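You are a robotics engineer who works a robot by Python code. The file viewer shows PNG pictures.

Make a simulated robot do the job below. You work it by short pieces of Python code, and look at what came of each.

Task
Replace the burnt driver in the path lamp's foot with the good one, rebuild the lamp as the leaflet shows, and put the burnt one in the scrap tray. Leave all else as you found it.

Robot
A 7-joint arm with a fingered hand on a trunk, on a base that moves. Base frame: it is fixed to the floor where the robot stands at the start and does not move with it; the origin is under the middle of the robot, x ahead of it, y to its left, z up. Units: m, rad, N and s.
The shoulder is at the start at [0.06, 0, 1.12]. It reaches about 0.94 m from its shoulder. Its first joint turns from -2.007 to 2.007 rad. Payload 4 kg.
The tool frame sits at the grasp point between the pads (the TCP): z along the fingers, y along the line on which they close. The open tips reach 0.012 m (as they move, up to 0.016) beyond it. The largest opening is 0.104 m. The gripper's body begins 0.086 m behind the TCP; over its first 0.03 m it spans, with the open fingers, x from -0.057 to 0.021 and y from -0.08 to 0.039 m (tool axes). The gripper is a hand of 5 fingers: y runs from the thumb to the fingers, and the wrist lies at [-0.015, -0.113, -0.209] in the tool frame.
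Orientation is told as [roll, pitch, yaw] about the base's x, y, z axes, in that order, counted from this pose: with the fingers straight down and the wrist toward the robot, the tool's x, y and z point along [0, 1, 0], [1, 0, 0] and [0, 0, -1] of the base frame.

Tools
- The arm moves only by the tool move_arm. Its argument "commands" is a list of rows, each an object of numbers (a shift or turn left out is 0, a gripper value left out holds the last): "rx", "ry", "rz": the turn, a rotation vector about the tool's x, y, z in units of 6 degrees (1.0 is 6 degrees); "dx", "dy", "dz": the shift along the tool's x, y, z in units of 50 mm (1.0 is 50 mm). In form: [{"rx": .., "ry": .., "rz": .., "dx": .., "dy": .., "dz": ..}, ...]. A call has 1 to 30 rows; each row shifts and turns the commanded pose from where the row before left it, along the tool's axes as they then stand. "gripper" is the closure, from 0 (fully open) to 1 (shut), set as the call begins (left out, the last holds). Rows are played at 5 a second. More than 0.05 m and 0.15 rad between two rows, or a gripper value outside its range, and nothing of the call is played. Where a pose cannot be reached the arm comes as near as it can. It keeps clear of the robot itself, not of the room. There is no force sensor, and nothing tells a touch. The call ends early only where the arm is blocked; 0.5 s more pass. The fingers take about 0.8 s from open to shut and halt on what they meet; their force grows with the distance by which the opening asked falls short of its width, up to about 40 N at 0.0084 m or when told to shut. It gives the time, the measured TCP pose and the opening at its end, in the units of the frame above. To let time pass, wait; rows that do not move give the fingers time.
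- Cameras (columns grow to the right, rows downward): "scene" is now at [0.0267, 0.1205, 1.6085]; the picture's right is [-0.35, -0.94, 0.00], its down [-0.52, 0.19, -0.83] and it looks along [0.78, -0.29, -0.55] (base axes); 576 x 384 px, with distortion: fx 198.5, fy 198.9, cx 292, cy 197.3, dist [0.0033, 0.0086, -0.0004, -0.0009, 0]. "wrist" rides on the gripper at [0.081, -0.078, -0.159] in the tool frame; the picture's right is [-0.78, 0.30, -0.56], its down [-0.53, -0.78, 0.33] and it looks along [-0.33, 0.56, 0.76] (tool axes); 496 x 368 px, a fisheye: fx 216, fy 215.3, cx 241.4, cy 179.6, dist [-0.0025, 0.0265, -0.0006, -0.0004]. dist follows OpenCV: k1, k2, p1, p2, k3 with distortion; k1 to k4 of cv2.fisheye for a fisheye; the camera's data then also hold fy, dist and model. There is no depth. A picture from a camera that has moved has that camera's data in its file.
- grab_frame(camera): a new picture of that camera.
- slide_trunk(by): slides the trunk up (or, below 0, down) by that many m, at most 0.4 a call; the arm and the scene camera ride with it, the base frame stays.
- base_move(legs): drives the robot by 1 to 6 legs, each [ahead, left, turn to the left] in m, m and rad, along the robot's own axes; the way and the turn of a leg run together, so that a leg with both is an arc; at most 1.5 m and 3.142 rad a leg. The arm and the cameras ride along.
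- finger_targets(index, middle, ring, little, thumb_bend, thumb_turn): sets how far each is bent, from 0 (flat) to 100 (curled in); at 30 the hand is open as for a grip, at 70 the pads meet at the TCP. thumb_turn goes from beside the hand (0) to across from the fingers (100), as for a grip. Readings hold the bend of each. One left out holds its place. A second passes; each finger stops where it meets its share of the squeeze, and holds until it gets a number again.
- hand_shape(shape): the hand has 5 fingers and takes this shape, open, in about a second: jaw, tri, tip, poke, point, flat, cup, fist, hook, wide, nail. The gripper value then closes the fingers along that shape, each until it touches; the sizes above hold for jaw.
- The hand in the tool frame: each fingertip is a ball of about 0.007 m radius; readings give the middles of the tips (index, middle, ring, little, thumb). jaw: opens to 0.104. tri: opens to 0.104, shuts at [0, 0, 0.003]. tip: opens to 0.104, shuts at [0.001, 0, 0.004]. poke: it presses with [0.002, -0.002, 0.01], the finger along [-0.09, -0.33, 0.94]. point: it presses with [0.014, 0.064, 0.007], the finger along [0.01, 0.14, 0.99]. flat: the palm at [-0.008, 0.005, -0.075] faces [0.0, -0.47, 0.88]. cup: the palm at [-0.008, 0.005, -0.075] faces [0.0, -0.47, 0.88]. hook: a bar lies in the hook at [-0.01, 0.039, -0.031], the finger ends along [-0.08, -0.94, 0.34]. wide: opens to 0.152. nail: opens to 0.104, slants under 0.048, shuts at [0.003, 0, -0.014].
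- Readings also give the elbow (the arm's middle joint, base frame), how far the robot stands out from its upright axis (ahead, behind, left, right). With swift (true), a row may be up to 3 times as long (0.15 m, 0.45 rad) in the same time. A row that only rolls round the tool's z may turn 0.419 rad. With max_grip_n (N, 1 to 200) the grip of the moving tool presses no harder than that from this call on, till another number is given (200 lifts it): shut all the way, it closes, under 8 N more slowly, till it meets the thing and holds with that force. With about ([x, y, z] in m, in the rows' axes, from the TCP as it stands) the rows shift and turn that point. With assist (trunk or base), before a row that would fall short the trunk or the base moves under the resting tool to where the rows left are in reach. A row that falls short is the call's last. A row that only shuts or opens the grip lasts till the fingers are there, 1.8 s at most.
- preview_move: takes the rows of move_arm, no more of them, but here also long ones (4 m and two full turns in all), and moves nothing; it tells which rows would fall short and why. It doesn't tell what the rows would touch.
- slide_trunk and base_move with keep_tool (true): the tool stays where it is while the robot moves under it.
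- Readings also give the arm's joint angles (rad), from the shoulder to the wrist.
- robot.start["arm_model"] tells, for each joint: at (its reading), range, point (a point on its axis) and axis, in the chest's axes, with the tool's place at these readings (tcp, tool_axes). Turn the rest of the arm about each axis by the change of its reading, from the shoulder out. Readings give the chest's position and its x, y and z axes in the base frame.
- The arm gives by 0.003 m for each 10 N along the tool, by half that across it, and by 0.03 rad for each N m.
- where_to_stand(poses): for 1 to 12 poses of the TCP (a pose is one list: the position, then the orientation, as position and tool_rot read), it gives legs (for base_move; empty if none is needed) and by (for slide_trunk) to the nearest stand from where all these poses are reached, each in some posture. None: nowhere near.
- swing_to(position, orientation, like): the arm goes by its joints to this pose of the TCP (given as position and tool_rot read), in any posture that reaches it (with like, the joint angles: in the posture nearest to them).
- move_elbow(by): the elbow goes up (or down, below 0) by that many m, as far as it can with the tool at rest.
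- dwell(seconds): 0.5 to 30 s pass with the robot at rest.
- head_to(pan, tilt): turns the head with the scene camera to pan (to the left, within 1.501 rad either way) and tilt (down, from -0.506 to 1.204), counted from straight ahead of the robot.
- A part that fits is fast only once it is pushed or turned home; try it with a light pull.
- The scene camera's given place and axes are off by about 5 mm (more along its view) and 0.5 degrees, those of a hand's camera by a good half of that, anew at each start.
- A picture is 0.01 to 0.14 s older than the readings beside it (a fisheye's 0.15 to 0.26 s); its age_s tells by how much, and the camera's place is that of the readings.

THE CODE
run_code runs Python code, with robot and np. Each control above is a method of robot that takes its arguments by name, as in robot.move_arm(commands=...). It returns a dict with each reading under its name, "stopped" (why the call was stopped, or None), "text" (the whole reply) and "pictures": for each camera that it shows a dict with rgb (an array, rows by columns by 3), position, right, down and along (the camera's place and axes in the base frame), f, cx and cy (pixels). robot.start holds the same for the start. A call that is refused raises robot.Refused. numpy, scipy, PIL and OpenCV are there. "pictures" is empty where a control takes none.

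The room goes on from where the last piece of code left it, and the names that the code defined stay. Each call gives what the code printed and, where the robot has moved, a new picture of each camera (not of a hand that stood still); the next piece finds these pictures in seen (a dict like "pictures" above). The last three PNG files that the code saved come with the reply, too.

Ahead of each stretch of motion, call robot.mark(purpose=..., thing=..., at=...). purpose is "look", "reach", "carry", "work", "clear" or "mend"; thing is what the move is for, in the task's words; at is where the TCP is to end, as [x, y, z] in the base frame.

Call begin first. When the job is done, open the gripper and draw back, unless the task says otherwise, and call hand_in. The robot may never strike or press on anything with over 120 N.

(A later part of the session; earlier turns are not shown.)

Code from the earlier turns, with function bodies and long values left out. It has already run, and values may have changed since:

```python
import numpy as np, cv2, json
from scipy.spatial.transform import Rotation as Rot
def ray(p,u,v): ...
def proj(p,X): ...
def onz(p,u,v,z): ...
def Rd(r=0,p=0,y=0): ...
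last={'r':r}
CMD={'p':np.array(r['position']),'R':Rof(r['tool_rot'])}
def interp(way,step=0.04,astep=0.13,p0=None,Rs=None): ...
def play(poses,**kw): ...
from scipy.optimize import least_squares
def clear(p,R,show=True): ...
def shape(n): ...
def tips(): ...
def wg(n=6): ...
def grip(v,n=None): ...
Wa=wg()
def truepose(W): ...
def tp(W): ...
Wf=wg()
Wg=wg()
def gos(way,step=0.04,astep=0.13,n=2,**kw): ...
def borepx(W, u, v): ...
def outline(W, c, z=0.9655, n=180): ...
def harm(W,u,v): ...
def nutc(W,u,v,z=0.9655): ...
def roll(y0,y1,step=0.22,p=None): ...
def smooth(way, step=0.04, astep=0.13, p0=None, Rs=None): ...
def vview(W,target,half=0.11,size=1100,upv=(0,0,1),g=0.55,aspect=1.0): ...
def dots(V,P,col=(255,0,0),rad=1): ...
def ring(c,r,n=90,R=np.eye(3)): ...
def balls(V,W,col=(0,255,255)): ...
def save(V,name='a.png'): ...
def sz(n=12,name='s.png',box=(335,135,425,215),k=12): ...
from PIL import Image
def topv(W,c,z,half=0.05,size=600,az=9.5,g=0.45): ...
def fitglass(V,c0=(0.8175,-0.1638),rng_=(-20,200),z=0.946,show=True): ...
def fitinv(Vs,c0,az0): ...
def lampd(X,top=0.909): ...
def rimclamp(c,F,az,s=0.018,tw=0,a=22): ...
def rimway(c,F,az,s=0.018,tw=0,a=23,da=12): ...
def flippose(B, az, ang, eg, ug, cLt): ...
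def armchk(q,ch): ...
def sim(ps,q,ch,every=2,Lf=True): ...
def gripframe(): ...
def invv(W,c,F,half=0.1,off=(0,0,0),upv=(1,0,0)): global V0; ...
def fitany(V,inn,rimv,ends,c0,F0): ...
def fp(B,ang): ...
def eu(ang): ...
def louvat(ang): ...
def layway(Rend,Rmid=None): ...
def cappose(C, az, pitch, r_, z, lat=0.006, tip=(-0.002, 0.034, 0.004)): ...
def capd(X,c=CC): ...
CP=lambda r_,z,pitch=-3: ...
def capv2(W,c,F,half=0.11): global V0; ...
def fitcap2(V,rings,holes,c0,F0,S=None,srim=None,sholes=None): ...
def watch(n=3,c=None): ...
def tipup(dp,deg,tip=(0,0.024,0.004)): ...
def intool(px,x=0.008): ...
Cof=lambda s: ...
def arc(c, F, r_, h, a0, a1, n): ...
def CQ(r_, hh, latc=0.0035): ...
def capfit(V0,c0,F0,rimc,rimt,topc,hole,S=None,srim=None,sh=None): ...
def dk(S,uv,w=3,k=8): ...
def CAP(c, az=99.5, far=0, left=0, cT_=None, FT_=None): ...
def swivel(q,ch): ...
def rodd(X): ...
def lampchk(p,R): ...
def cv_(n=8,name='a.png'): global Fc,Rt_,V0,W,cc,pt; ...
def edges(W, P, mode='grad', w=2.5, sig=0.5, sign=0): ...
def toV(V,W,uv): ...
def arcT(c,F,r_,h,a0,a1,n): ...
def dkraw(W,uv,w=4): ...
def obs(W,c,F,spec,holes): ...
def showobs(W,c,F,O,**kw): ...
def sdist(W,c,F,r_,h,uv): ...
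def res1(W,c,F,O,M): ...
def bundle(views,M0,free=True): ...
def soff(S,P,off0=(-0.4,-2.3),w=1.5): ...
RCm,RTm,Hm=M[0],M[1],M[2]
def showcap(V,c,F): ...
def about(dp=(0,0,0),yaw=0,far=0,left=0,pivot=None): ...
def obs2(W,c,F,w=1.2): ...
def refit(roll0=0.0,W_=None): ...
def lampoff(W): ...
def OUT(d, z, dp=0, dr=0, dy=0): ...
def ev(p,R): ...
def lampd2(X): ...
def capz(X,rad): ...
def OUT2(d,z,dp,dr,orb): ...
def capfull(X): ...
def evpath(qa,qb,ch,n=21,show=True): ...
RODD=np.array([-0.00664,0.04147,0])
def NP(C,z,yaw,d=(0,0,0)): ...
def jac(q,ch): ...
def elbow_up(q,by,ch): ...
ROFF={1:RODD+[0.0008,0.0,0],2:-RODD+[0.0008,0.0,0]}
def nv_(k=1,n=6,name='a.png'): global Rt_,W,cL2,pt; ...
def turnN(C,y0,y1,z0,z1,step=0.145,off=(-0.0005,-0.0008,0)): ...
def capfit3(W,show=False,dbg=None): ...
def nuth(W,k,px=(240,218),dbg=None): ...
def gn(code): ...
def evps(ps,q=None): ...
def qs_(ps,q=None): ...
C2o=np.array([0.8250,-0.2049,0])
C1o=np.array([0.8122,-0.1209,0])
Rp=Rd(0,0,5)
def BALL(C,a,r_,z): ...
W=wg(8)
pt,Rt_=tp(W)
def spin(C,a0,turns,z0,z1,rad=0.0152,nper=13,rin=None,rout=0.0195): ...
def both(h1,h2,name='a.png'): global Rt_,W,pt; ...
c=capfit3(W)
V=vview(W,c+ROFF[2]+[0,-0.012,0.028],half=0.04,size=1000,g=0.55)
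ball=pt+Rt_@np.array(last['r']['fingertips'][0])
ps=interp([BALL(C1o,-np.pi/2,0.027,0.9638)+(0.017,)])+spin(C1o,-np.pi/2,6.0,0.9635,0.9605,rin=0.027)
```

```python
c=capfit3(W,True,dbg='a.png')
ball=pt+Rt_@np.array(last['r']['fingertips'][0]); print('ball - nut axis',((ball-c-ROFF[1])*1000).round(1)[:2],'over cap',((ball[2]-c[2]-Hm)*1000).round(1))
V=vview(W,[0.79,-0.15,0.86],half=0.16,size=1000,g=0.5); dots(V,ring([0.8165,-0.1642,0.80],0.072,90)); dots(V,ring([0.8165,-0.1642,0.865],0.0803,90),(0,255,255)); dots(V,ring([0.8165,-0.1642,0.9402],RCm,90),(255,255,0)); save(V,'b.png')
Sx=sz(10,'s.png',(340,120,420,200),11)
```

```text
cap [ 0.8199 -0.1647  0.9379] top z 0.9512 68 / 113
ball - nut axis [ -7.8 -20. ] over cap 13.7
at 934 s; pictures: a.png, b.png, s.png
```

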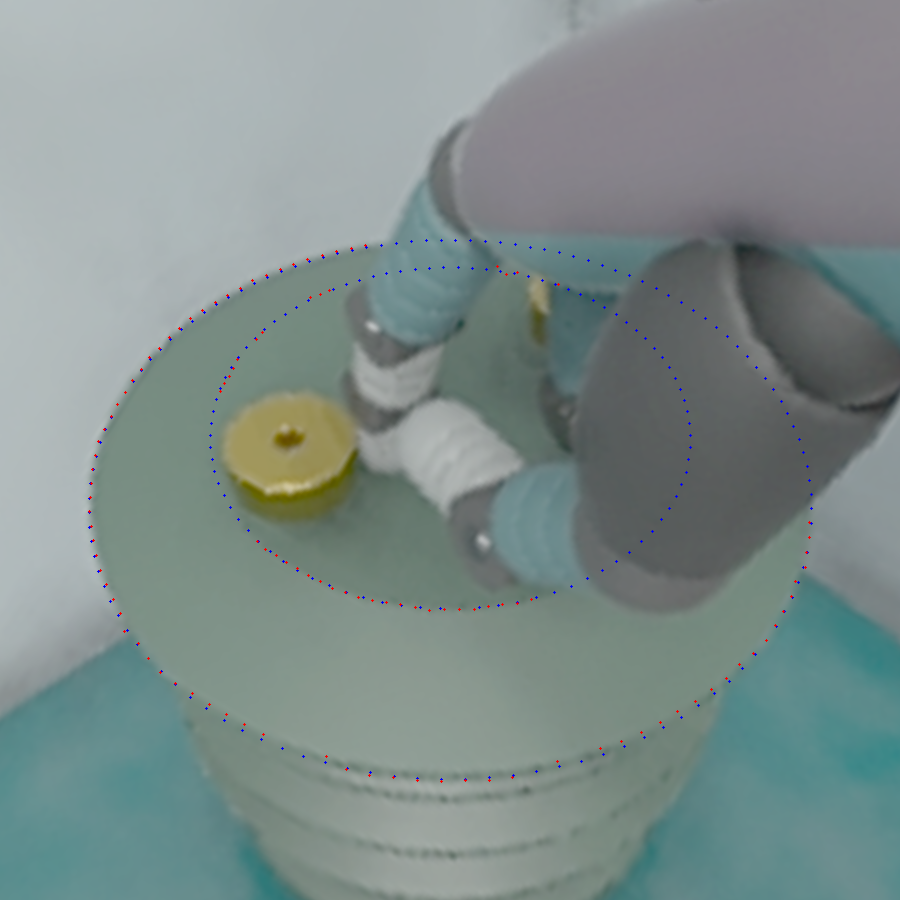

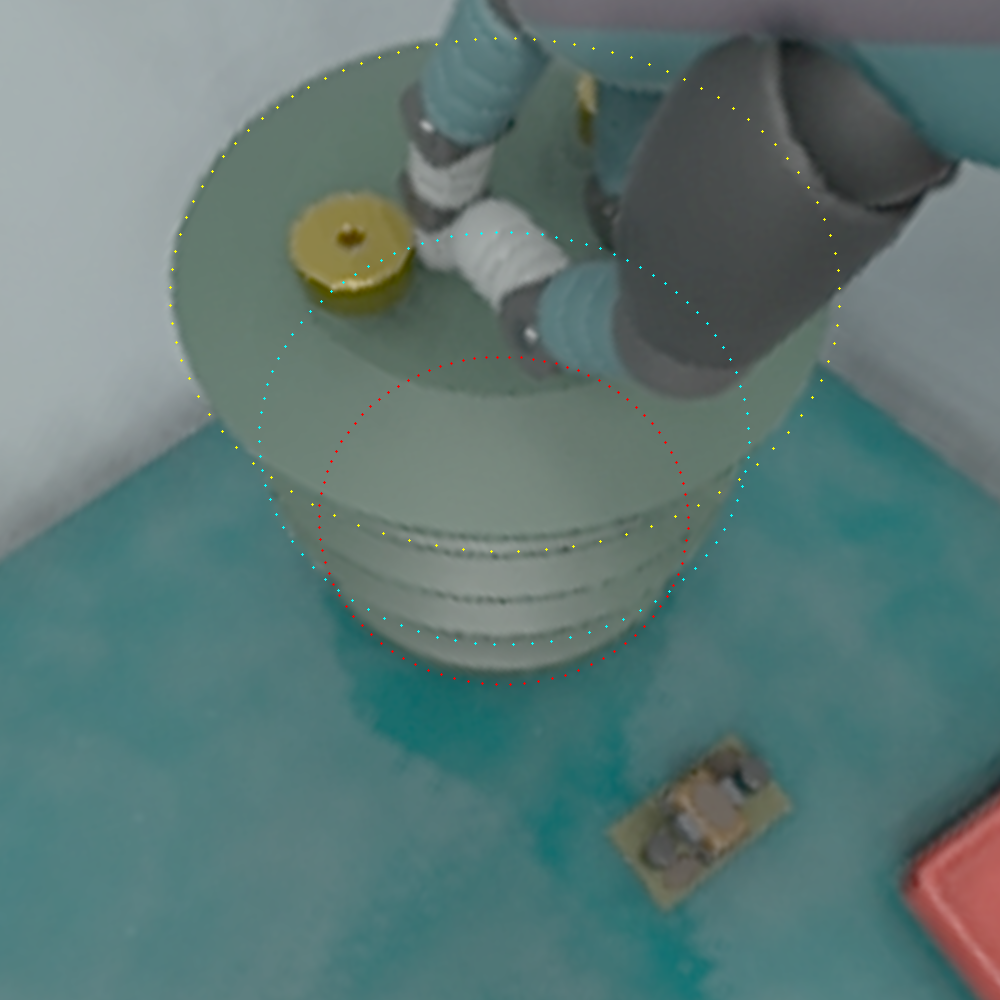

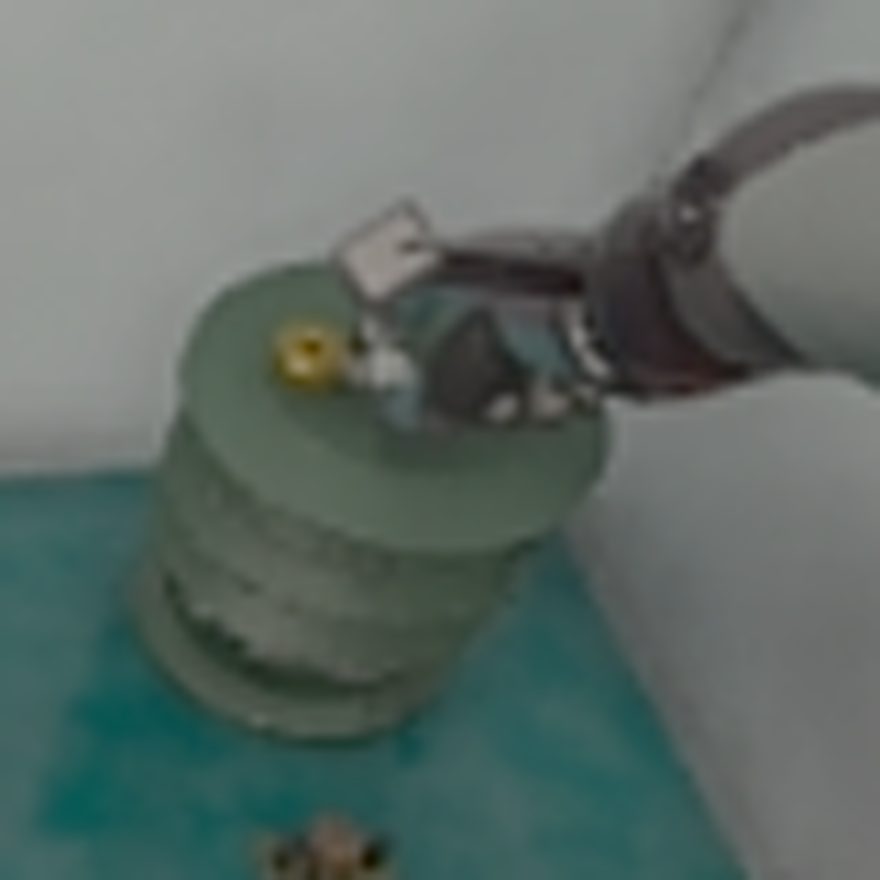

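```python
p_,R_=BALL(C1o,-np.pi/2,0.028,0.9615)
gos([(p_,R_,0.005)],n=2); tips(); hh=both(14.3,13.7); c=capfit3(W,True,dbg='b.png')
ball=pt+Rt_@np.array(last['r']['fingertips'][0]); print('ball - nut axis',((ball-c-ROFF[1])*1000).round(1)[:2],'over cap',((ball[2]-c[2]-Hm)*1000).round(1)); print(last['r']['chest position'],last['r']['robot x, y, heading'])
```

```text
t 934.7 pos [0.7472, -0.1693, 0.9686] rpy [0.1 0.1 4.9] open 0.0959 stopped None
   q [0.639, 0.768, 0.55, 1.508, -0.358, 0.349, -0.126] elbow [0.3402, -0.2073, 1.3684] bend [29.0, 100.0, 100.0, 100.0, 98.0, 87.0]
   err mm [-4.2  0.6  7.1] deg [ 0.05  0.06 -0.07]
tips [[0.0137, 0.0633, 0.0006], [-0.0098, -0.0072, -0.057], [-0.0244, -0.0092, -0.0622], [-0.0368, -0.0095, -0.0668], [0.0174, 0.0319, -0.0268]] open 0.0959
true [ 0.746  -0.1684  0.9685] [0.12 0.04 4.94] minus cmd [-5.4  1.5  7. ]
cap [ 0.8198 -0.1646  0.9399] top z 0.9532 75 / 116
bore [229.7 140.1] top over cap 13.3 side [-0.1 -0.6] TCP over cap 15.3
cap [ 0.8198 -0.1646  0.9399] top z 0.9532 75 / 116
bore [289.7 180.4] top over cap 15.0 side [-1.6 -2.4] TCP over cap 15.3
cap [ 0.8198 -0.1646  0.9399] top z 0.9532 75 / 116
ball - nut axis [ -6.1 -26.1] over cap 14.7
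[0.087, -0.0603, 1.1175] [0.0871, -0.0598, 0.004]
at 935 s; pictures: scene, wrist, a.png, b.png
```

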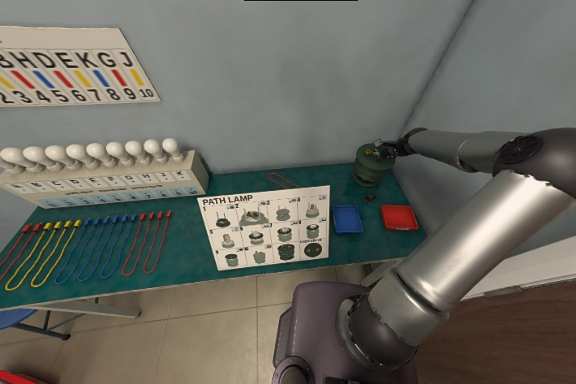

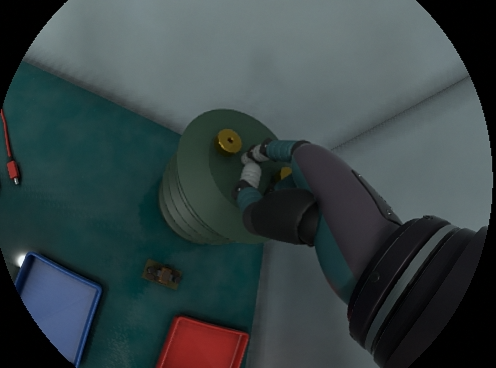

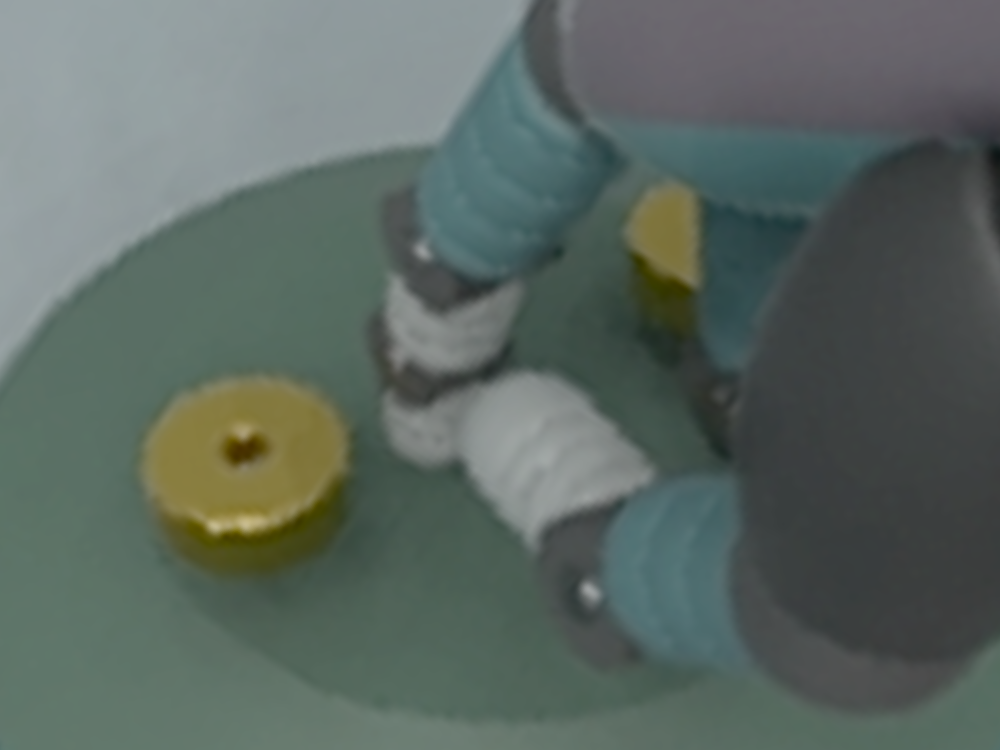

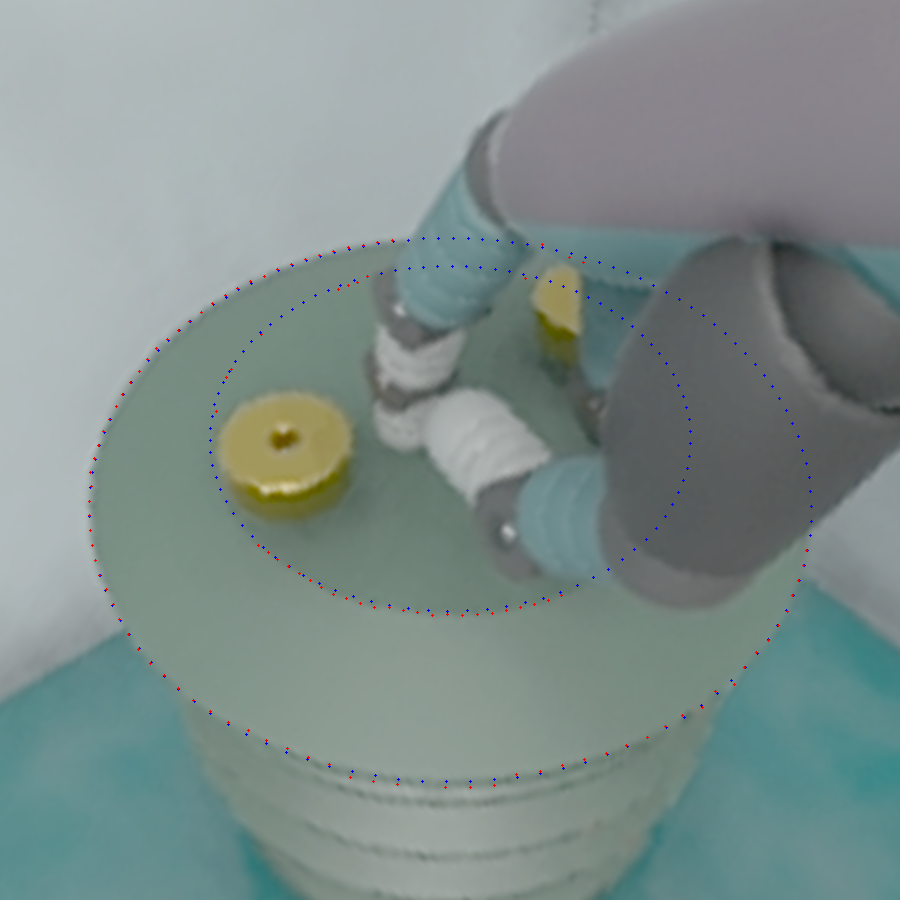

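```python
CMD['p']=CMD['p']+np.array([-0.0043,0.0008,0.0068])
N1c=np.array([0.8198,-0.1646,0])+ROFF[1]+[0.0012,0.0002,0]; print(N1c)
nutT=np.array([0.0,-0.0008,0])
p0=CMD['p'].copy()
ps=smooth([(p0+[0,0,0.016],Rp,0.016),(p0+[0.03,0.02,0.03],Rd(0,0,25)),NP(N1c,0.992,60)]); evps(ps)
robot.mark(purpose='reach',thing='first thumb nut',at=[float(N1c[0]),float(N1c[1]),0.965])
play(ps); shape('tri')
wg(2); W=wg(10); pt,Rt_=tp(W); c=capfit3(W,True); hh=both(13.7,13.7)
for k in (1,2):
    b=borepx(W,*proj(W,c+ROFF[k]+[0,0,Hm+0.0137])[0]); X_,r_n=nutc(W,*b,c[2]+Hm+0.0137); print(k,X_.round(4),round(r_n,4),harm(W,*b))
```

```text
[ 0.81516 -0.12293  0.     ]
9 armframe, armwall, armleaf, leaf, back, right, frame, lamp [0.104 0.115 0.287 0.176 0.03  0.069 0.295 0.007] max dq 0.14 [ 0.58  1.23  1.01  0.74 -0.35  1.17 -1.16] 54
t 937.0 pos [0.8149, -0.1226, 0.992] rpy [-0.1  0.1 60. ] open 0.0959 stopped None
   q [0.588, 1.237, 1.04, 0.747, -0.377, 1.171, -1.148] elbow [0.4197, -0.2465, 1.2314] bend [29.0, 100.0, 100.0, 100.0, 98.0, 87.0]
   err mm [-0.7 -0.4  0. ] deg [-0.13  0.01 -0.01]
tri 0.0968 [31.0, 33.0, 96.0, 98.0, 34.0, 97.0] [[0.0084, 0.0575, 0.0044], [-0.0091, 0.0558, 0.0051], [-0.0257, -0.0087, -0.0567], [-0.0358, -0.009, -0.0639], [0.0008, -0.0564, 0.002]]
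true [ 0.8134 -0.1226  0.9922] [2.000e-02 2.200e-01 5.989e+01] minus cmd [-2.2 -0.4  0.2]
cap [ 0.8195 -0.1657  0.94  ] top z 0.9533 145 / 167
true [ 0.8134 -0.1226  0.9922] [2.000e-02 2.200e-01 5.989e+01] minus cmd [-2.2 -0.4  0.2]
cap [ 0.8195 -0.1656  0.94  ] top z 0.9533 147 / 163
bore [224.  224.6] top over cap 11.4 side [-0.1  0.5] TCP over cap 38.9
cap [ 0.8195 -0.1656  0.94  ] top z 0.9533 147 / 163
bore [248.6 302.9] top over cap 15.8 side [0.3 0.7] TCP over cap 38.9
1 [ 0.8122 -0.1241  0.967 ] 0.014 8:0.03@38.8 10:0.03@19.8 12:0.14@25.2 14:0.08@ 3.0 16:0.03@ 5.0 18:0.03@ 5.0 20:0.04@ 5.9 24:0.01@ 8.9
2 [ 0.8288 -0.2069  0.967 ] 0.0139 8:0.02@ 3.8 10:0.04@24.0 12:0.16@18.7 14:0.03@15.5 16:0.01@22.0 18:0.03@14.4 20:0.03@17.3 24:0.04@ 0.6
at 948 s; pictures: scene, wrist, a.png
```

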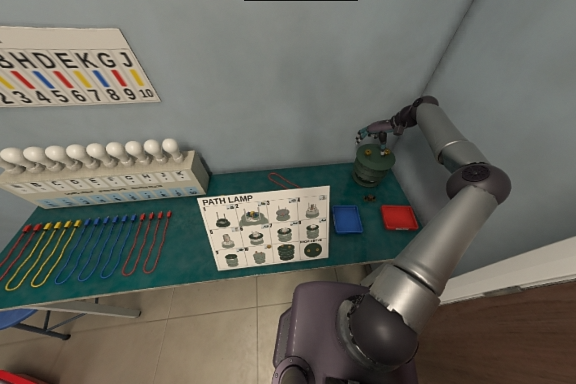

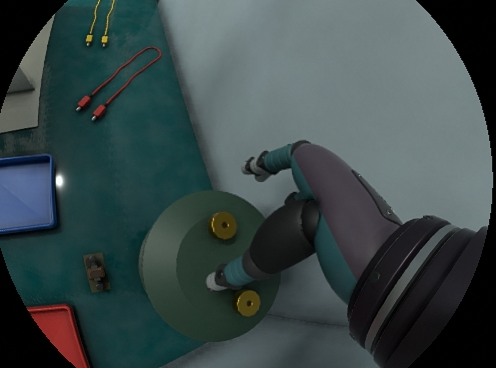

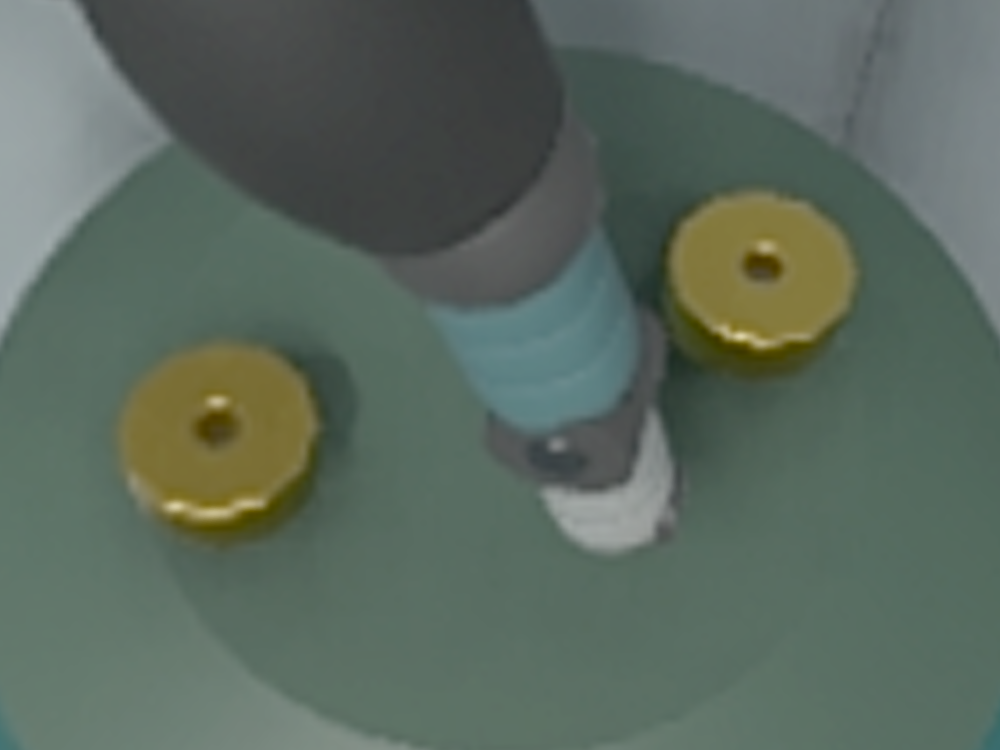

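```python
N1c=np.array([0.8142,-0.1237,0])
def phase(W,px,z=0.9662):
    b=borepx(W,*px); c_n=onz(W,*b,z); th,r_o=outline(W,c_n,z)
    A=np.stack([np.ones_like(th),np.cos(th),np.sin(th),np.cos(2*th),np.sin(2*th),np.cos(12*th),np.sin(12*th)],1)
    x=least_squares(lambda x:(A@x-r_o)*1000,np.r_[0.014,np.zeros(6)],loss='cauchy',f_scale=0.2,x_scale=0.001).x
    return round(float(np.degrees(np.arctan2(x[6],x[5])/12)%30),1),round(float(np.hypot(x[5],x[6])*1000),2)
def nutpic(W,px=(240,218),z=0.9662):
    return topv(W,onz(W,*borepx(W,*px),z),z,half=0.022,size=440,az=0,g=0.5)
ps=smooth([NP(N1c,0.976,60)+(0.008,),NP(N1c,0.9652,60)+(0.006,)]); play(ps+[ps[-1]],gripper=0.55)
robot.mark(purpose='work',thing='first thumb nut',at=[float(N1c[0]),float(N1c[1]),0.9648])
grip(1.0,15)
wg(2); Wt0=wg(10); tp(Wt0); print(borepx(Wt0,240,218),phase(Wt0,(240,218)))
ps=turnN(N1c,60,15,0.9652,0.9650,off=nutT); play(ps+[ps[-1]]*2); tips()
wg(2); Wt1=wg(10); tp(Wt1); print(borepx(Wt1,240,218),phase(Wt1,(240,218))); capfit3(Wt1,True)
Image.fromarray(np.hstack([nutpic(Wt0),nutpic(Wt1)])).save('a.png')
```

```text
t 951.5 pos [0.8154, -0.1218, 0.965] rpy [ 0.1  0.2 59.9] open 0.0441 stopped None
   q [0.595, 1.269, 1.028, 0.77, -0.38, 1.126, -1.168] elbow [0.4216, -0.2472, 1.2202] bend [53.0, 53.0, 95.0, 96.0, 53.0, 100.0]
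   err mm [ 0.8  1.2 -0.2] deg [-0.12  0.14 -0.13]
t 953.2 pos [0.8154, -0.1221, 0.9648] rpy [ 0.1  0.2 59.9] open 0.0208 stopped None
   q [0.595, 1.269, 1.028, 0.77, -0.38, 1.126, -1.168] elbow [0.4216, -0.2472, 1.2202] bend [63.0, 64.0, 97.0, 98.0, 61.0, 100.0]
tips [[0.0092, 0.0164, 0.0041], [-0.0095, 0.0153, 0.0046], [-0.0257, -0.0075, -0.058], [-0.0367, -0.0087, -0.0652], [0.0001, -0.02, 0.0031]] open 0.0208
true [ 0.8144 -0.1255  0.9645] [-4.000e-02  2.200e-01  5.982e+01] minus cmd [-0.2 -2.5 -0.7]
(np.float64(239.12), np.float64(218.69)) (25.7, 0.13)
t 955.2 pos [0.8157, -0.124, 0.9652] rpy [-0.1  0.2 14.9] open 0.0186 stopped None
   q [0.552, 0.965, 0.661, 1.21, -0.431, 0.518, -0.239] elbow [0.3921, -0.2122, 1.3211] bend [63.0, 65.0, 100.0, 100.0, 61.0, 100.0]
   err mm [ 0.7 -0.5  0.2] deg [-0.11  0.21 -0.1 ]
tips [[0.0092, 0.0164, 0.0041], [-0.0088, 0.0141, 0.0036], [-0.0249, -0.0035, -0.0654], [-0.0366, -0.0065, -0.0703], [0.0001, -0.02, 0.0031]] open 0.0186
true [ 0.8141 -0.124   0.9651] [-0.02  0.19 14.94] minus cmd [-0.8 -0.6  0.1]
(np.float64(239.08), np.float64(219.15)) (14.0, 0.21)
cap [ 0.82   -0.1645  0.9396] top z 0.9529 83 / 143
at 955 s; pictures: scene, wrist, a.png
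```

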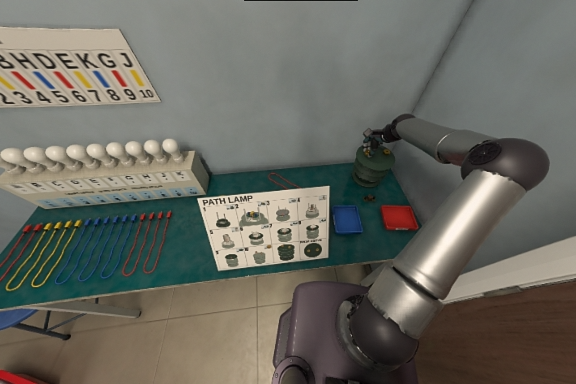

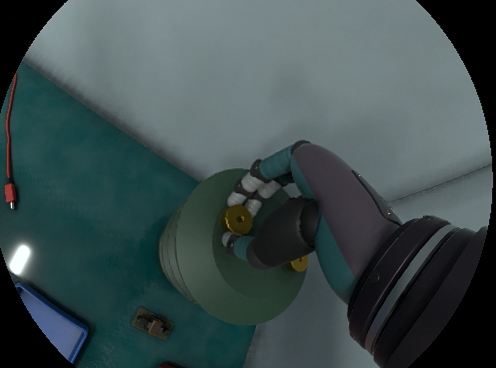

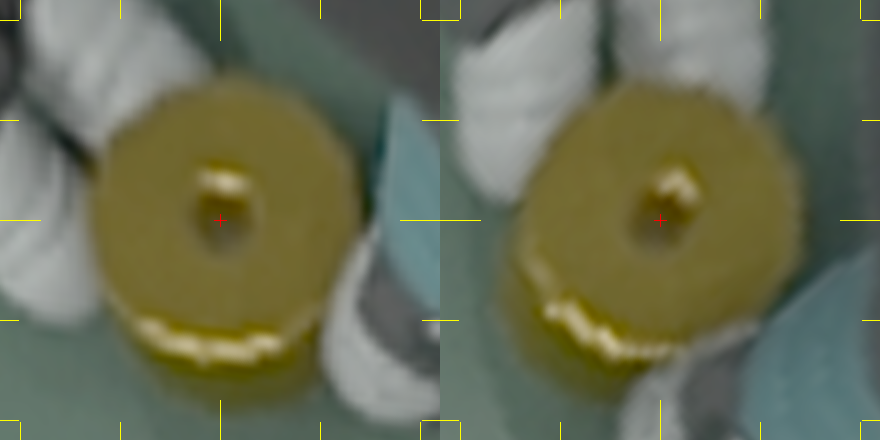

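```python
def go_turn(C,y0,y1,z,px=(240,218)):
    ps=turnN(C,y0,y1,z,z,off=nutT); play(ps+[ps[-1]]*2); print('  ',last['r']['fingertips'][0],last['r']['fingertips'][1],last['r']['fingertips'][4])
    wg(2); w=wg(12); print('   bore',borepx(w,*px),'phase',phase(w,px)); return w
Wt2=go_turn(N1c,15,-37,0.9649); capfit3(Wt2,True)
Image.fromarray(np.hstack([nutpic(Wt1),nutpic(Wt2)])).save('a.png')
```

```text
t 957.1 pos [0.8134, -0.1247, 0.9654] rpy [ -0.1   0.4 -37. ] open 0.0186 stopped None
   q [-0.086, 0.862, -0.182, 1.232, -0.442, 0.576, 0.965] elbow [0.4101, -0.0406, 1.3498] bend [63.0, 65.0, 100.0, 100.0, 61.0, 100.0]
   err mm [-1.4 -0.5  0.5] deg [0.2  0.35 0.04]
   [0.0084, 0.0145, 0.0041] [-0.0088, 0.0141, 0.0036] [0.0011, -0.0201, 0.0033]
   bore (np.float64(239.52), np.float64(219.7)) phase (17.2, 0.29)
cap [ 0.8208 -0.1642  0.9397] top z 0.9530 78 / 123
at 957 s; pictures: scene, wrist, a.png
```

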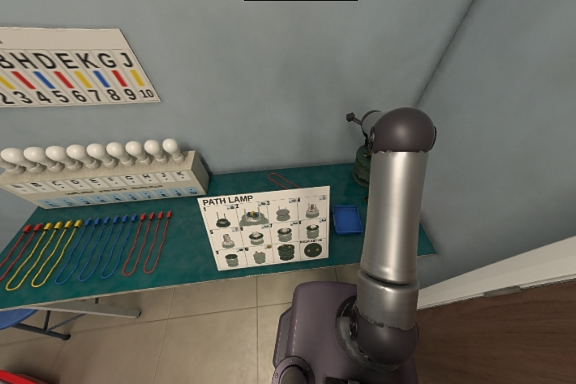

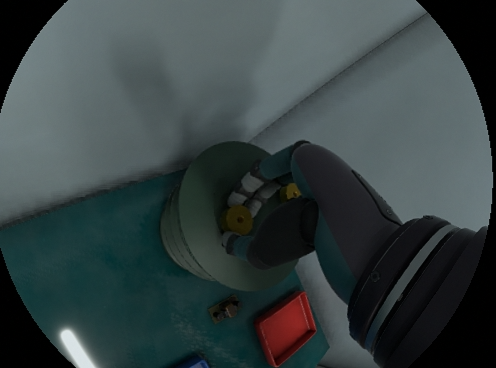

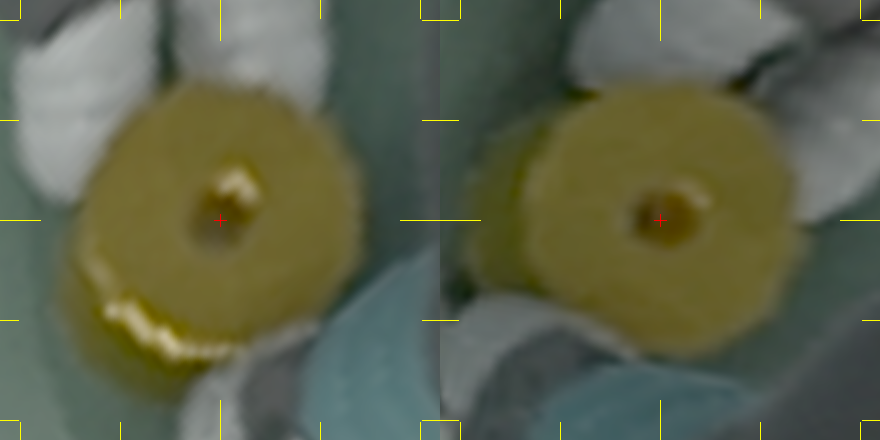

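```python
Wt3=go_turn(N1c,-37,-52,0.9648)
Image.fromarray(np.hstack([nutpic(Wt2),nutpic(Wt3)])).save('a.png')
def inhand(ws,px=(240,218),k=12,h=20):
    out=[]
    for w in ws:
        a=w['rgb'][px[1]-h:px[1]+h,px[0]-h:px[0]+h].astype(float); a=a/np.percentile(a,97); out.append(cv2.resize((np.clip(a,0,1)**0.8*255).astype(np.uint8),None,fx=k,fy=k,interpolation=cv2.INTER_CUBIC))
    return np.hstack(out)
Image.fromarray(inhand([Wt1,Wt2,Wt3])).save('b.png')
```

```text
t 958.0 pos [0.8131, -0.1245, 0.9653] rpy [ -0.5  -0.1 -52.3] open 0.0185 stopped None
   q [-0.168, 0.918, -0.267, 1.141, -0.456, 0.761, 1.236] elbow [0.4173, -0.0125, 1.3304] bend [63.0, 65.0, 100.0, 100.0, 61.0, 100.0]
   err mm [-1.6 -0.2  0.5] deg [-0.37  0.29 -0.31]
   [0.0084, 0.0145, 0.0041] [-0.0088, 0.0141, 0.0036] [0.0011, -0.0201, 0.0033]
   bore (np.float64(240.1), np.float64(219.32)) phase (29.9, 0.22)
at 958 s; pictures: scene, wrist, a.png, b.png
```

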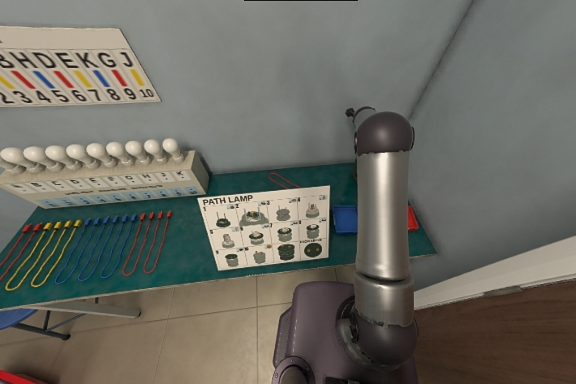

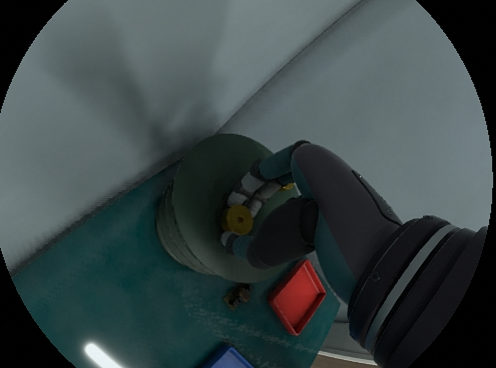

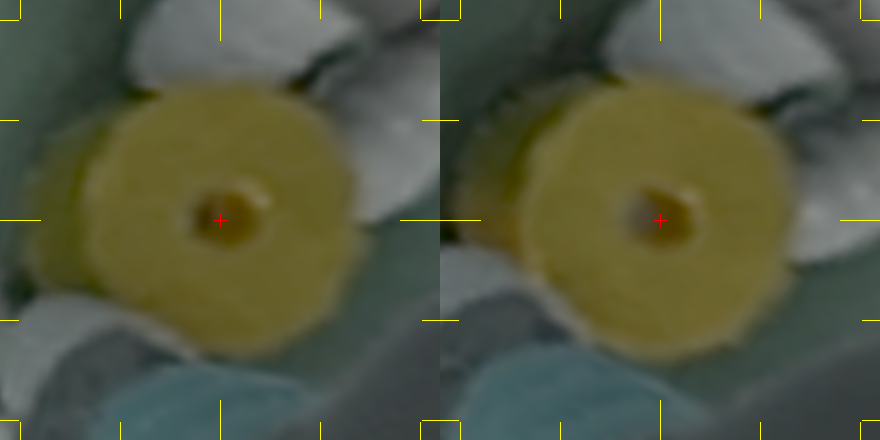

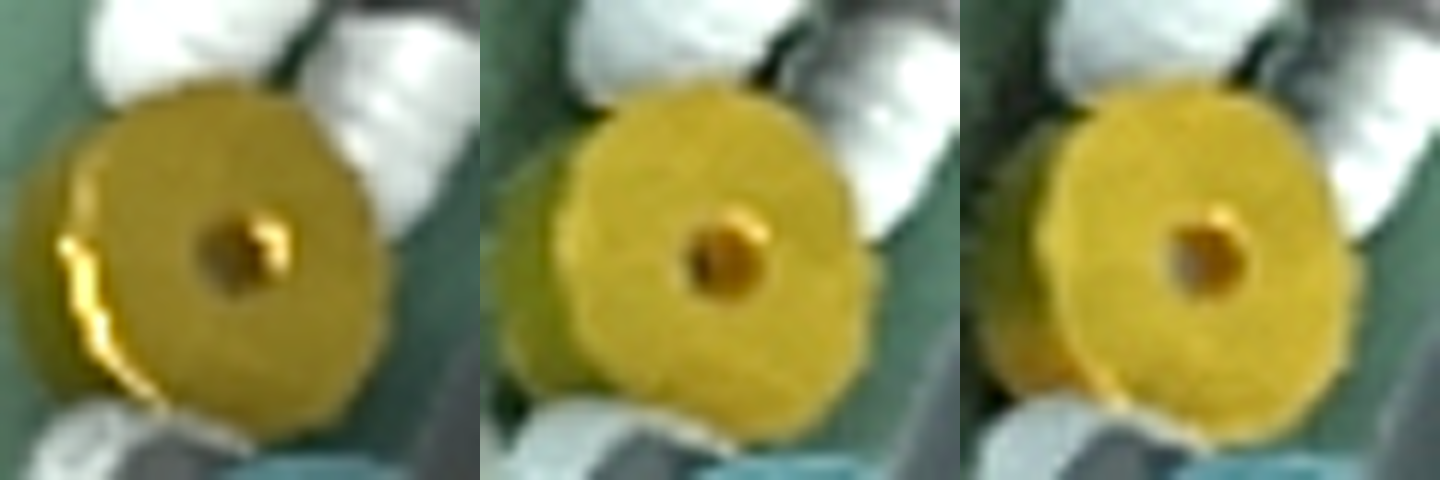

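```python
def restroke(C,ycur,y0,y1,z,n_=9):
    pz=NP(C,z,ycur)[0]
    ps=[(pz,Rd(0,0,ycur))]*2+turnN(C,ycur,y0,z,z,off=nutT); play(ps,gripper=0.55)
    r=robot.move_arm(commands=[dict(dx=0.0)],gripper=1.0,max_grip_n=n_); last['r']=r; print('  ',r['opening'],r['fingertips'][0],r['fingertips'][1],r['fingertips'][4])
    wg(2); w0=wg(8); ph0=phase(w0,(240,218)); print('   bore',borepx(w0,240,218),'phase',ph0,'expect if free',round((ph0[0]+y1-y0)%30,1))
    w1=go_turn(C,y0,y1,z-0.0003); Image.fromarray(inhand([w0,w1])).save('b.png'); return w0,w1
Wt4,Wt5=restroke(N1c+[0.0005,0,0],-52,68,-37,0.9648); capfit3(Wt4,True); capfit3(Wt5,True)
def nutline(w,h=0.0137):
    c=capfit3(w); X=[nutc(w,*borepx(w,*proj(w,c+Rot.from_euler('z',2,degrees=True).as_matrix()@ROFF[k]+[0,0,Hm+h])[0]),c[2]+Hm+h)[0] for k in (1,2)]
    d=X[0]-X[1]; print('nuts',X[0].round(4),X[1].round(4),'line %.1f'%np.degrees(np.arctan2(d[1],d[0])),'apart %.4f'%np.linalg.norm(d),'mid - cap',(((X[0]+X[1])/2-c)[:2]*1000).round(1))
nutline(Wt4)
```

```text
t 962.8 pos [0.8174, -0.1238, 0.9662] rpy [-0.2 -0.1 68.1] open 0.047 stopped None
   q [0.541, 1.319, 1.047, 0.627, -0.377, 1.276, -1.316] elbow [0.438, -0.2353, 1.2081] bend [52.0, 52.0, 95.0, 96.0, 52.0, 100.0]
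   err mm [ 2.4 -0.8  1.4] deg [-0.01 -0.18  0.12]
   0.02 [0.0085, 0.0169, 0.0044] [-0.0094, 0.0148, 0.0032] [0.0001, -0.0199, 0.0031]
   bore (np.float64(238.14), np.float64(217.29)) phase (29.8, 0.16) expect if free 14.8
t 968.6 pos [0.8129, -0.1256, 0.9653] rpy [  0.    0.2 -36.8] open 0.0188 stopped None
   q [-0.08, 0.86, -0.176, 1.236, -0.449, 0.571, 0.967] elbow [0.4097, -0.039, 1.35] bend [63.0, 65.0, 100.0, 100.0, 62.0, 100.0]
   err mm [-2.4 -1.4  0.8] deg [0.1  0.14 0.22]
   [0.0092, 0.0161, 0.0041] [-0.0104, 0.0144, 0.0026] [-0.0009, -0.0196, 0.003]
   bore (np.float64(238.97), np.float64(218.93)) phase (19.0, 0.22)
cap [ 0.8211 -0.1669  0.9396] top z 0.9529 40 / 58
cap [ 0.8214 -0.165   0.9404] top z 0.9537 75 / 113
nuts [ 0.8147 -0.1252  0.9666] [ 0.831  -0.2085  0.9666] line 101.1 apart 0.0850 mid - cap [1.7 0. ]
at 969 s; pictures: scene, wrist, b.png
```

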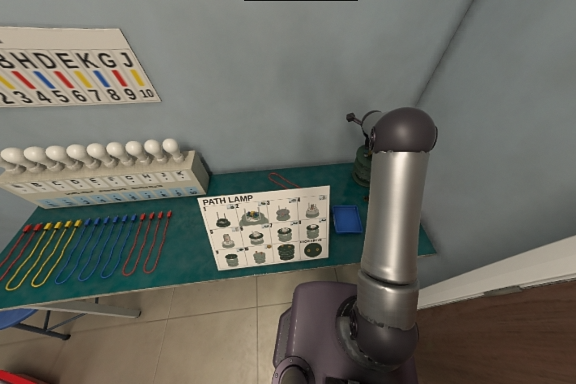

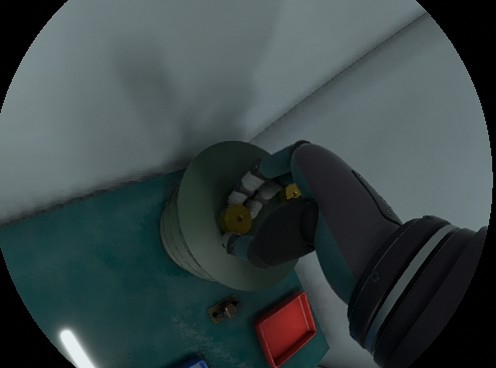

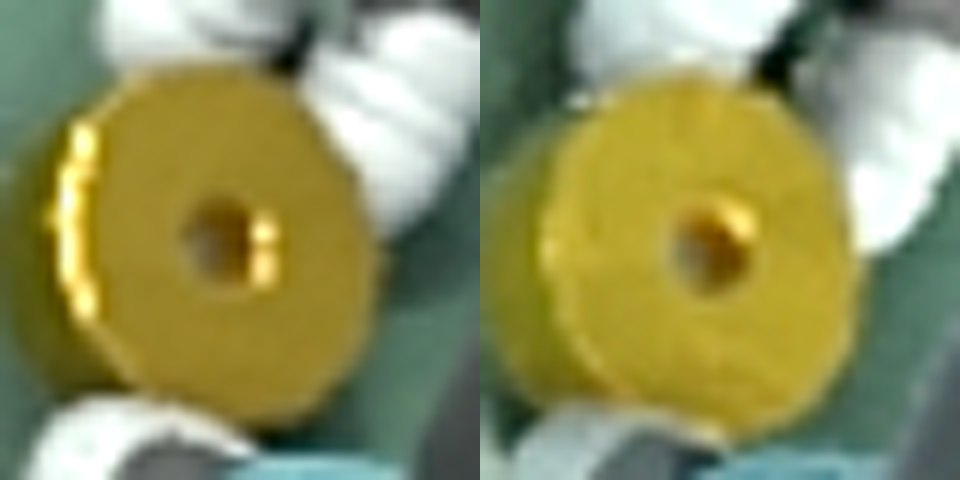

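```python
Wt6=go_turn(N1c+[0.0005,0,0],-37,-52,0.9645); Image.fromarray(inhand([Wt5,Wt6])).save('b.png')
def rodoff(k,rot=2.0): return Rot.from_euler('z',rot,degrees=True).as_matrix()@RODD*(1 if k==1 else -1)
def nuth2(w,k,px=(240,218),rot=2.0):
    c=capfit3(w); b=borepx(w,*px); Xr=c+rodoff(k,rot); o,d=ray(w,*b); s=((Xr-o)[:2]@d[:2])/(d[:2]@d[:2]); Xb=o+s*d; return round((Xb[2]-c[2]-Hm)*1000,1),((Xb-Xr)[:2]*1000).round(1),np.degrees(np.arctan2(d[1],d[0])).round()
for w in (Wt0,Wt1,Wt2,Wt3,Wt4,Wt5,Wt6): print(nuth2(w,1))
print('as found'); 
for w in (Wa,Wf,Wg): print(nuth2(w,1,rot=0))
```

```text
t 969.5 pos [0.8132, -0.126, 0.9658] rpy [ -0.1   0.1 -52. ] open 0.0188 stopped None
   q [-0.166, 0.913, -0.265, 1.148, -0.45, 0.754, 1.23] elbow [0.416, -0.013, 1.3286] bend [63.0, 65.0, 100.0, 100.0, 62.0, 100.0]
   err mm [-2.  -1.7  1.3] deg [ 0.01  0.08 -0.02]
   [0.0076, 0.0166, 0.0045] [-0.0104, 0.0144, 0.0026] [-0.0003, -0.0194, 0.0032]
   bore (np.float64(238.88), np.float64(218.75)) phase (3.0, 0.25)
(np.float64(15.2), array([-0.1,  0.2]), np.float64(14.0))
(np.float64(15.6), array([-0.1, -0.1]), np.float64(-31.0))
(np.float64(15.7), array([-0.3, -0. ]), np.float64(-84.0))
(np.float64(15.8), array([ 0.2, -0. ]), np.float64(-99.0))
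(np.float64(16.0), array([ 0., -0.]), np.float64(23.0))
(np.float64(15.6), array([-0.2, -0. ]), np.float64(-83.0))
(np.float64(15.5), array([ 0.2, -0. ]), np.float64(-98.0))
as found
(np.float64(14.5), array([-0., -0.]), np.float64(-76.0))
(np.float64(14.6), array([-0.1,  0. ]), np.float64(-95.0))
(np.float64(13.8), array([-0. ,  0.1]), np.float64(10.0))
at 969 s; pictures: scene, wrist, b.png
```

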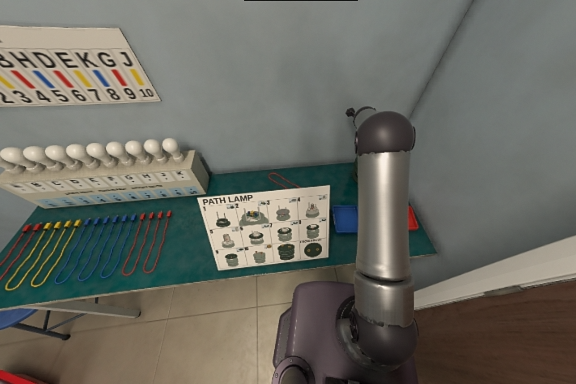

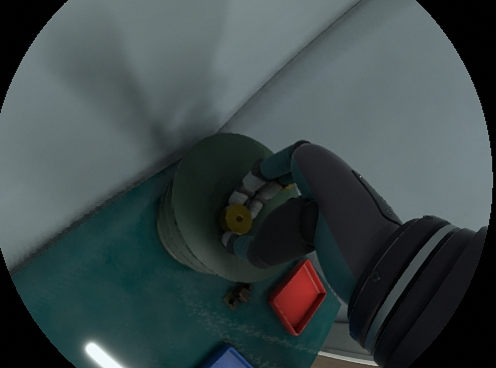

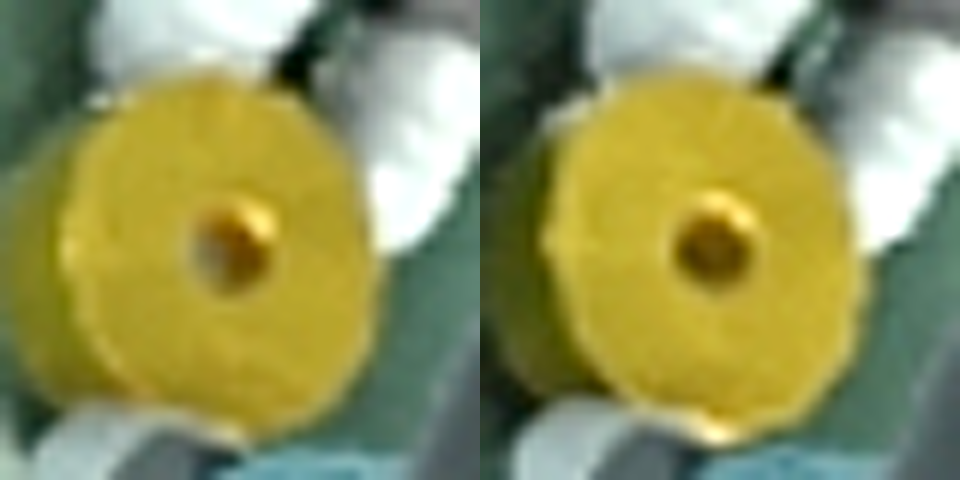

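```python
for y in (70,-66): clear(np.array([0.8145,-0.1243,0.9645]),Rd(0,0,y))
def dph(a,b): return (b-a+7.5+15)%30-15-7.5      # change of phase in (-22.5, 7.5]
def stroke2(P,k,ycur,y0,y1,n_=9):
    P=np.array(P,float)
    play([(P,Rd(0,0,ycur))]*2+roll(ycur,y0,0.24,P),gripper=0.55)
    r=robot.move_arm(commands=[dict(dx=0.0)],gripper=1.0,max_grip_n=n_); last['r']=r
    wg(1); w0=wg(6); ps=roll(y0,y1+15,0.19,P); play(ps+[ps[-1]])
    wg(2); w1=wg(10); ps=roll(y1+15,y1,0.14,P); play(ps+[ps[-1]]*2); wg(2); w2=wg(10)
    ph=[phase(w,(239,218))[0] for w in (w0,w1,w2)]; f=last['r']['fingertips']
    print('>>> phases',ph,'expected 2nd %.1f'%((ph[0]+y1+15-y0)%30),'last 15 deg gave %.1f'%dph(ph[1],ph[2]),'heights',[nuth2(w,k,(239,218))[:2] for w in (w0,w1,w2)],'tips',f[0],f[1],f[4],'bore',[np.round(borepx(w,239,218),1) for w in (w0,w2)])
    Image.fromarray(inhand([w0,w1,w2])).save('b.png'); return dph(ph[1],ph[2]),w0,w1,w2
P1=np.array([0.8142,-0.1243,0.9645]); yc=-52
for i in range(2):
    robot.mark(purpose='work',thing='first thumb nut',at=list(P1))
    d_,w0,w1,w2=stroke2(P1,1,yc,70,-66); yc=-66; P1[2]-=0.0002
    if d_>-8: break
capfit3(w1,True)
```

```text
clear back 0.033 (5) right 0.057 (7) table 0.149
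clear back 0.013 (6) right 0.128 (2) table 0.149
t 973.1 pos [0.8129, -0.1246, 0.9663] rpy [ 0.  -0.2 69.8] open 0.0467 stopped None
   q [0.536, 1.326, 1.056, 0.611, -0.379, 1.304, -1.34] elbow [0.4376, -0.2331, 1.2021] bend [51.0, 52.0, 95.0, 96.0, 53.0, 100.0]
   err mm [-1.3 -0.3  1.8] deg [ 0.16 -0.06 -0.21]
t 978.7 pos [0.8151, -0.1242, 0.9647] rpy [  0.2   0.1 -50.9] open 0.0126 stopped None
   q [-0.155, 0.911, -0.251, 1.15, -0.459, 0.74, 1.218] elbow [0.4197, -0.0142, 1.3308] bend [67.0, 68.0, 100.0, 100.0, 64.0, 100.0]
   err mm [0.9 0.1 0.2] deg [ 0.15 -0.1   0.12]
t 979.8 pos [0.815, -0.124, 0.9649] rpy [  0.1  -0.2 -66.1] open 0.012 stopped None
   q [-0.209, 0.988, -0.325, 1.023, -0.414, 0.951, 1.424] elbow [0.432, 0.0021, 1.3106] bend [66.0, 68.0, 100.0, 100.0, 64.0, 100.0]
   err mm [0.8 0.3 0.4] deg [-0.16 -0.2  -0.12]
>>> phases [4.1, 10.3, 22.5] expected 2nd 3.1 last 15 deg gave -17.8 heights [(np.float64(15.3), array([-0.3,  0.6])), (np.float64(14.1), array([-0.,  0.])), (np.float64(15.5), array([-0.3,  0.1]))] tips [0.0092, 0.0115, 0.0042] [-0.0097, 0.0121, 0.003] [-0.0037, -0.0151, 0.0026] bore [array([239.5, 217.6]), array([241.3, 219.8])]
t 983.6 pos [0.8154, -0.1245, 0.9645] rpy [ 0.  -0.2 70. ] open 0.0471 stopped None
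   q [0.534, 1.339, 1.079, 0.595, -0.401, 1.316, -1.34] elbow [0.4395, -0.2312, 1.1966] bend [52.0, 52.0, 95.0, 96.0, 51.0, 100.0]
   err mm [ 1.2 -0.2  0.2] deg [ 0.22 -0.08  0.02]
t 988.7 pos [0.8156, -0.1253, 0.965] rpy [  0.1  -0.3 -51.1] open 0.0152 stopped None
   q [-0.15, 0.908, -0.239, 1.157, -0.487, 0.738, 1.239] elbow [0.4187, -0.0185, 1.3353] bend [67.0, 68.0, 100.0, 100.0, 62.0, 100.0]
   err mm [ 1.4 -1.   0.7] deg [-0.19 -0.22 -0.05]
t 989.9 pos [0.8153, -0.1255, 0.9651] rpy [  0.   -0.6 -65.9] open 0.0152 stopped None
   q [-0.201, 0.983, -0.307, 1.03, -0.438, 0.946, 1.435] elbow [0.432, 0.0009, 1.31] bend [67.0, 68.0, 100.0, 100.0, 62.0, 100.0]
   err mm [ 1.1 -1.2  0.8] deg [-0.58 -0.26  0.11]
>>> phases [25.1, 8.9, 20.9] expected 2nd 24.1 last 15 deg gave -18.0 heights [(np.float64(15.1), array([-0.3,  0.8])), (np.float64(13.5), array([-0.1,  0. ])), (np.float64(14.3), array([-0.3,  0.1]))] tips [0.0089, 0.0107, 0.0024] [-0.0085, 0.0102, 0.0021] [-0.001, -0.017, 0.0025] bore [array([239. , 218.1]), array([240. , 219.8])]
cap [ 0.8198 -0.1648  0.9388] top z 0.9521 70 / 108
at 990 s; pictures: scene, wrist, b.png
```

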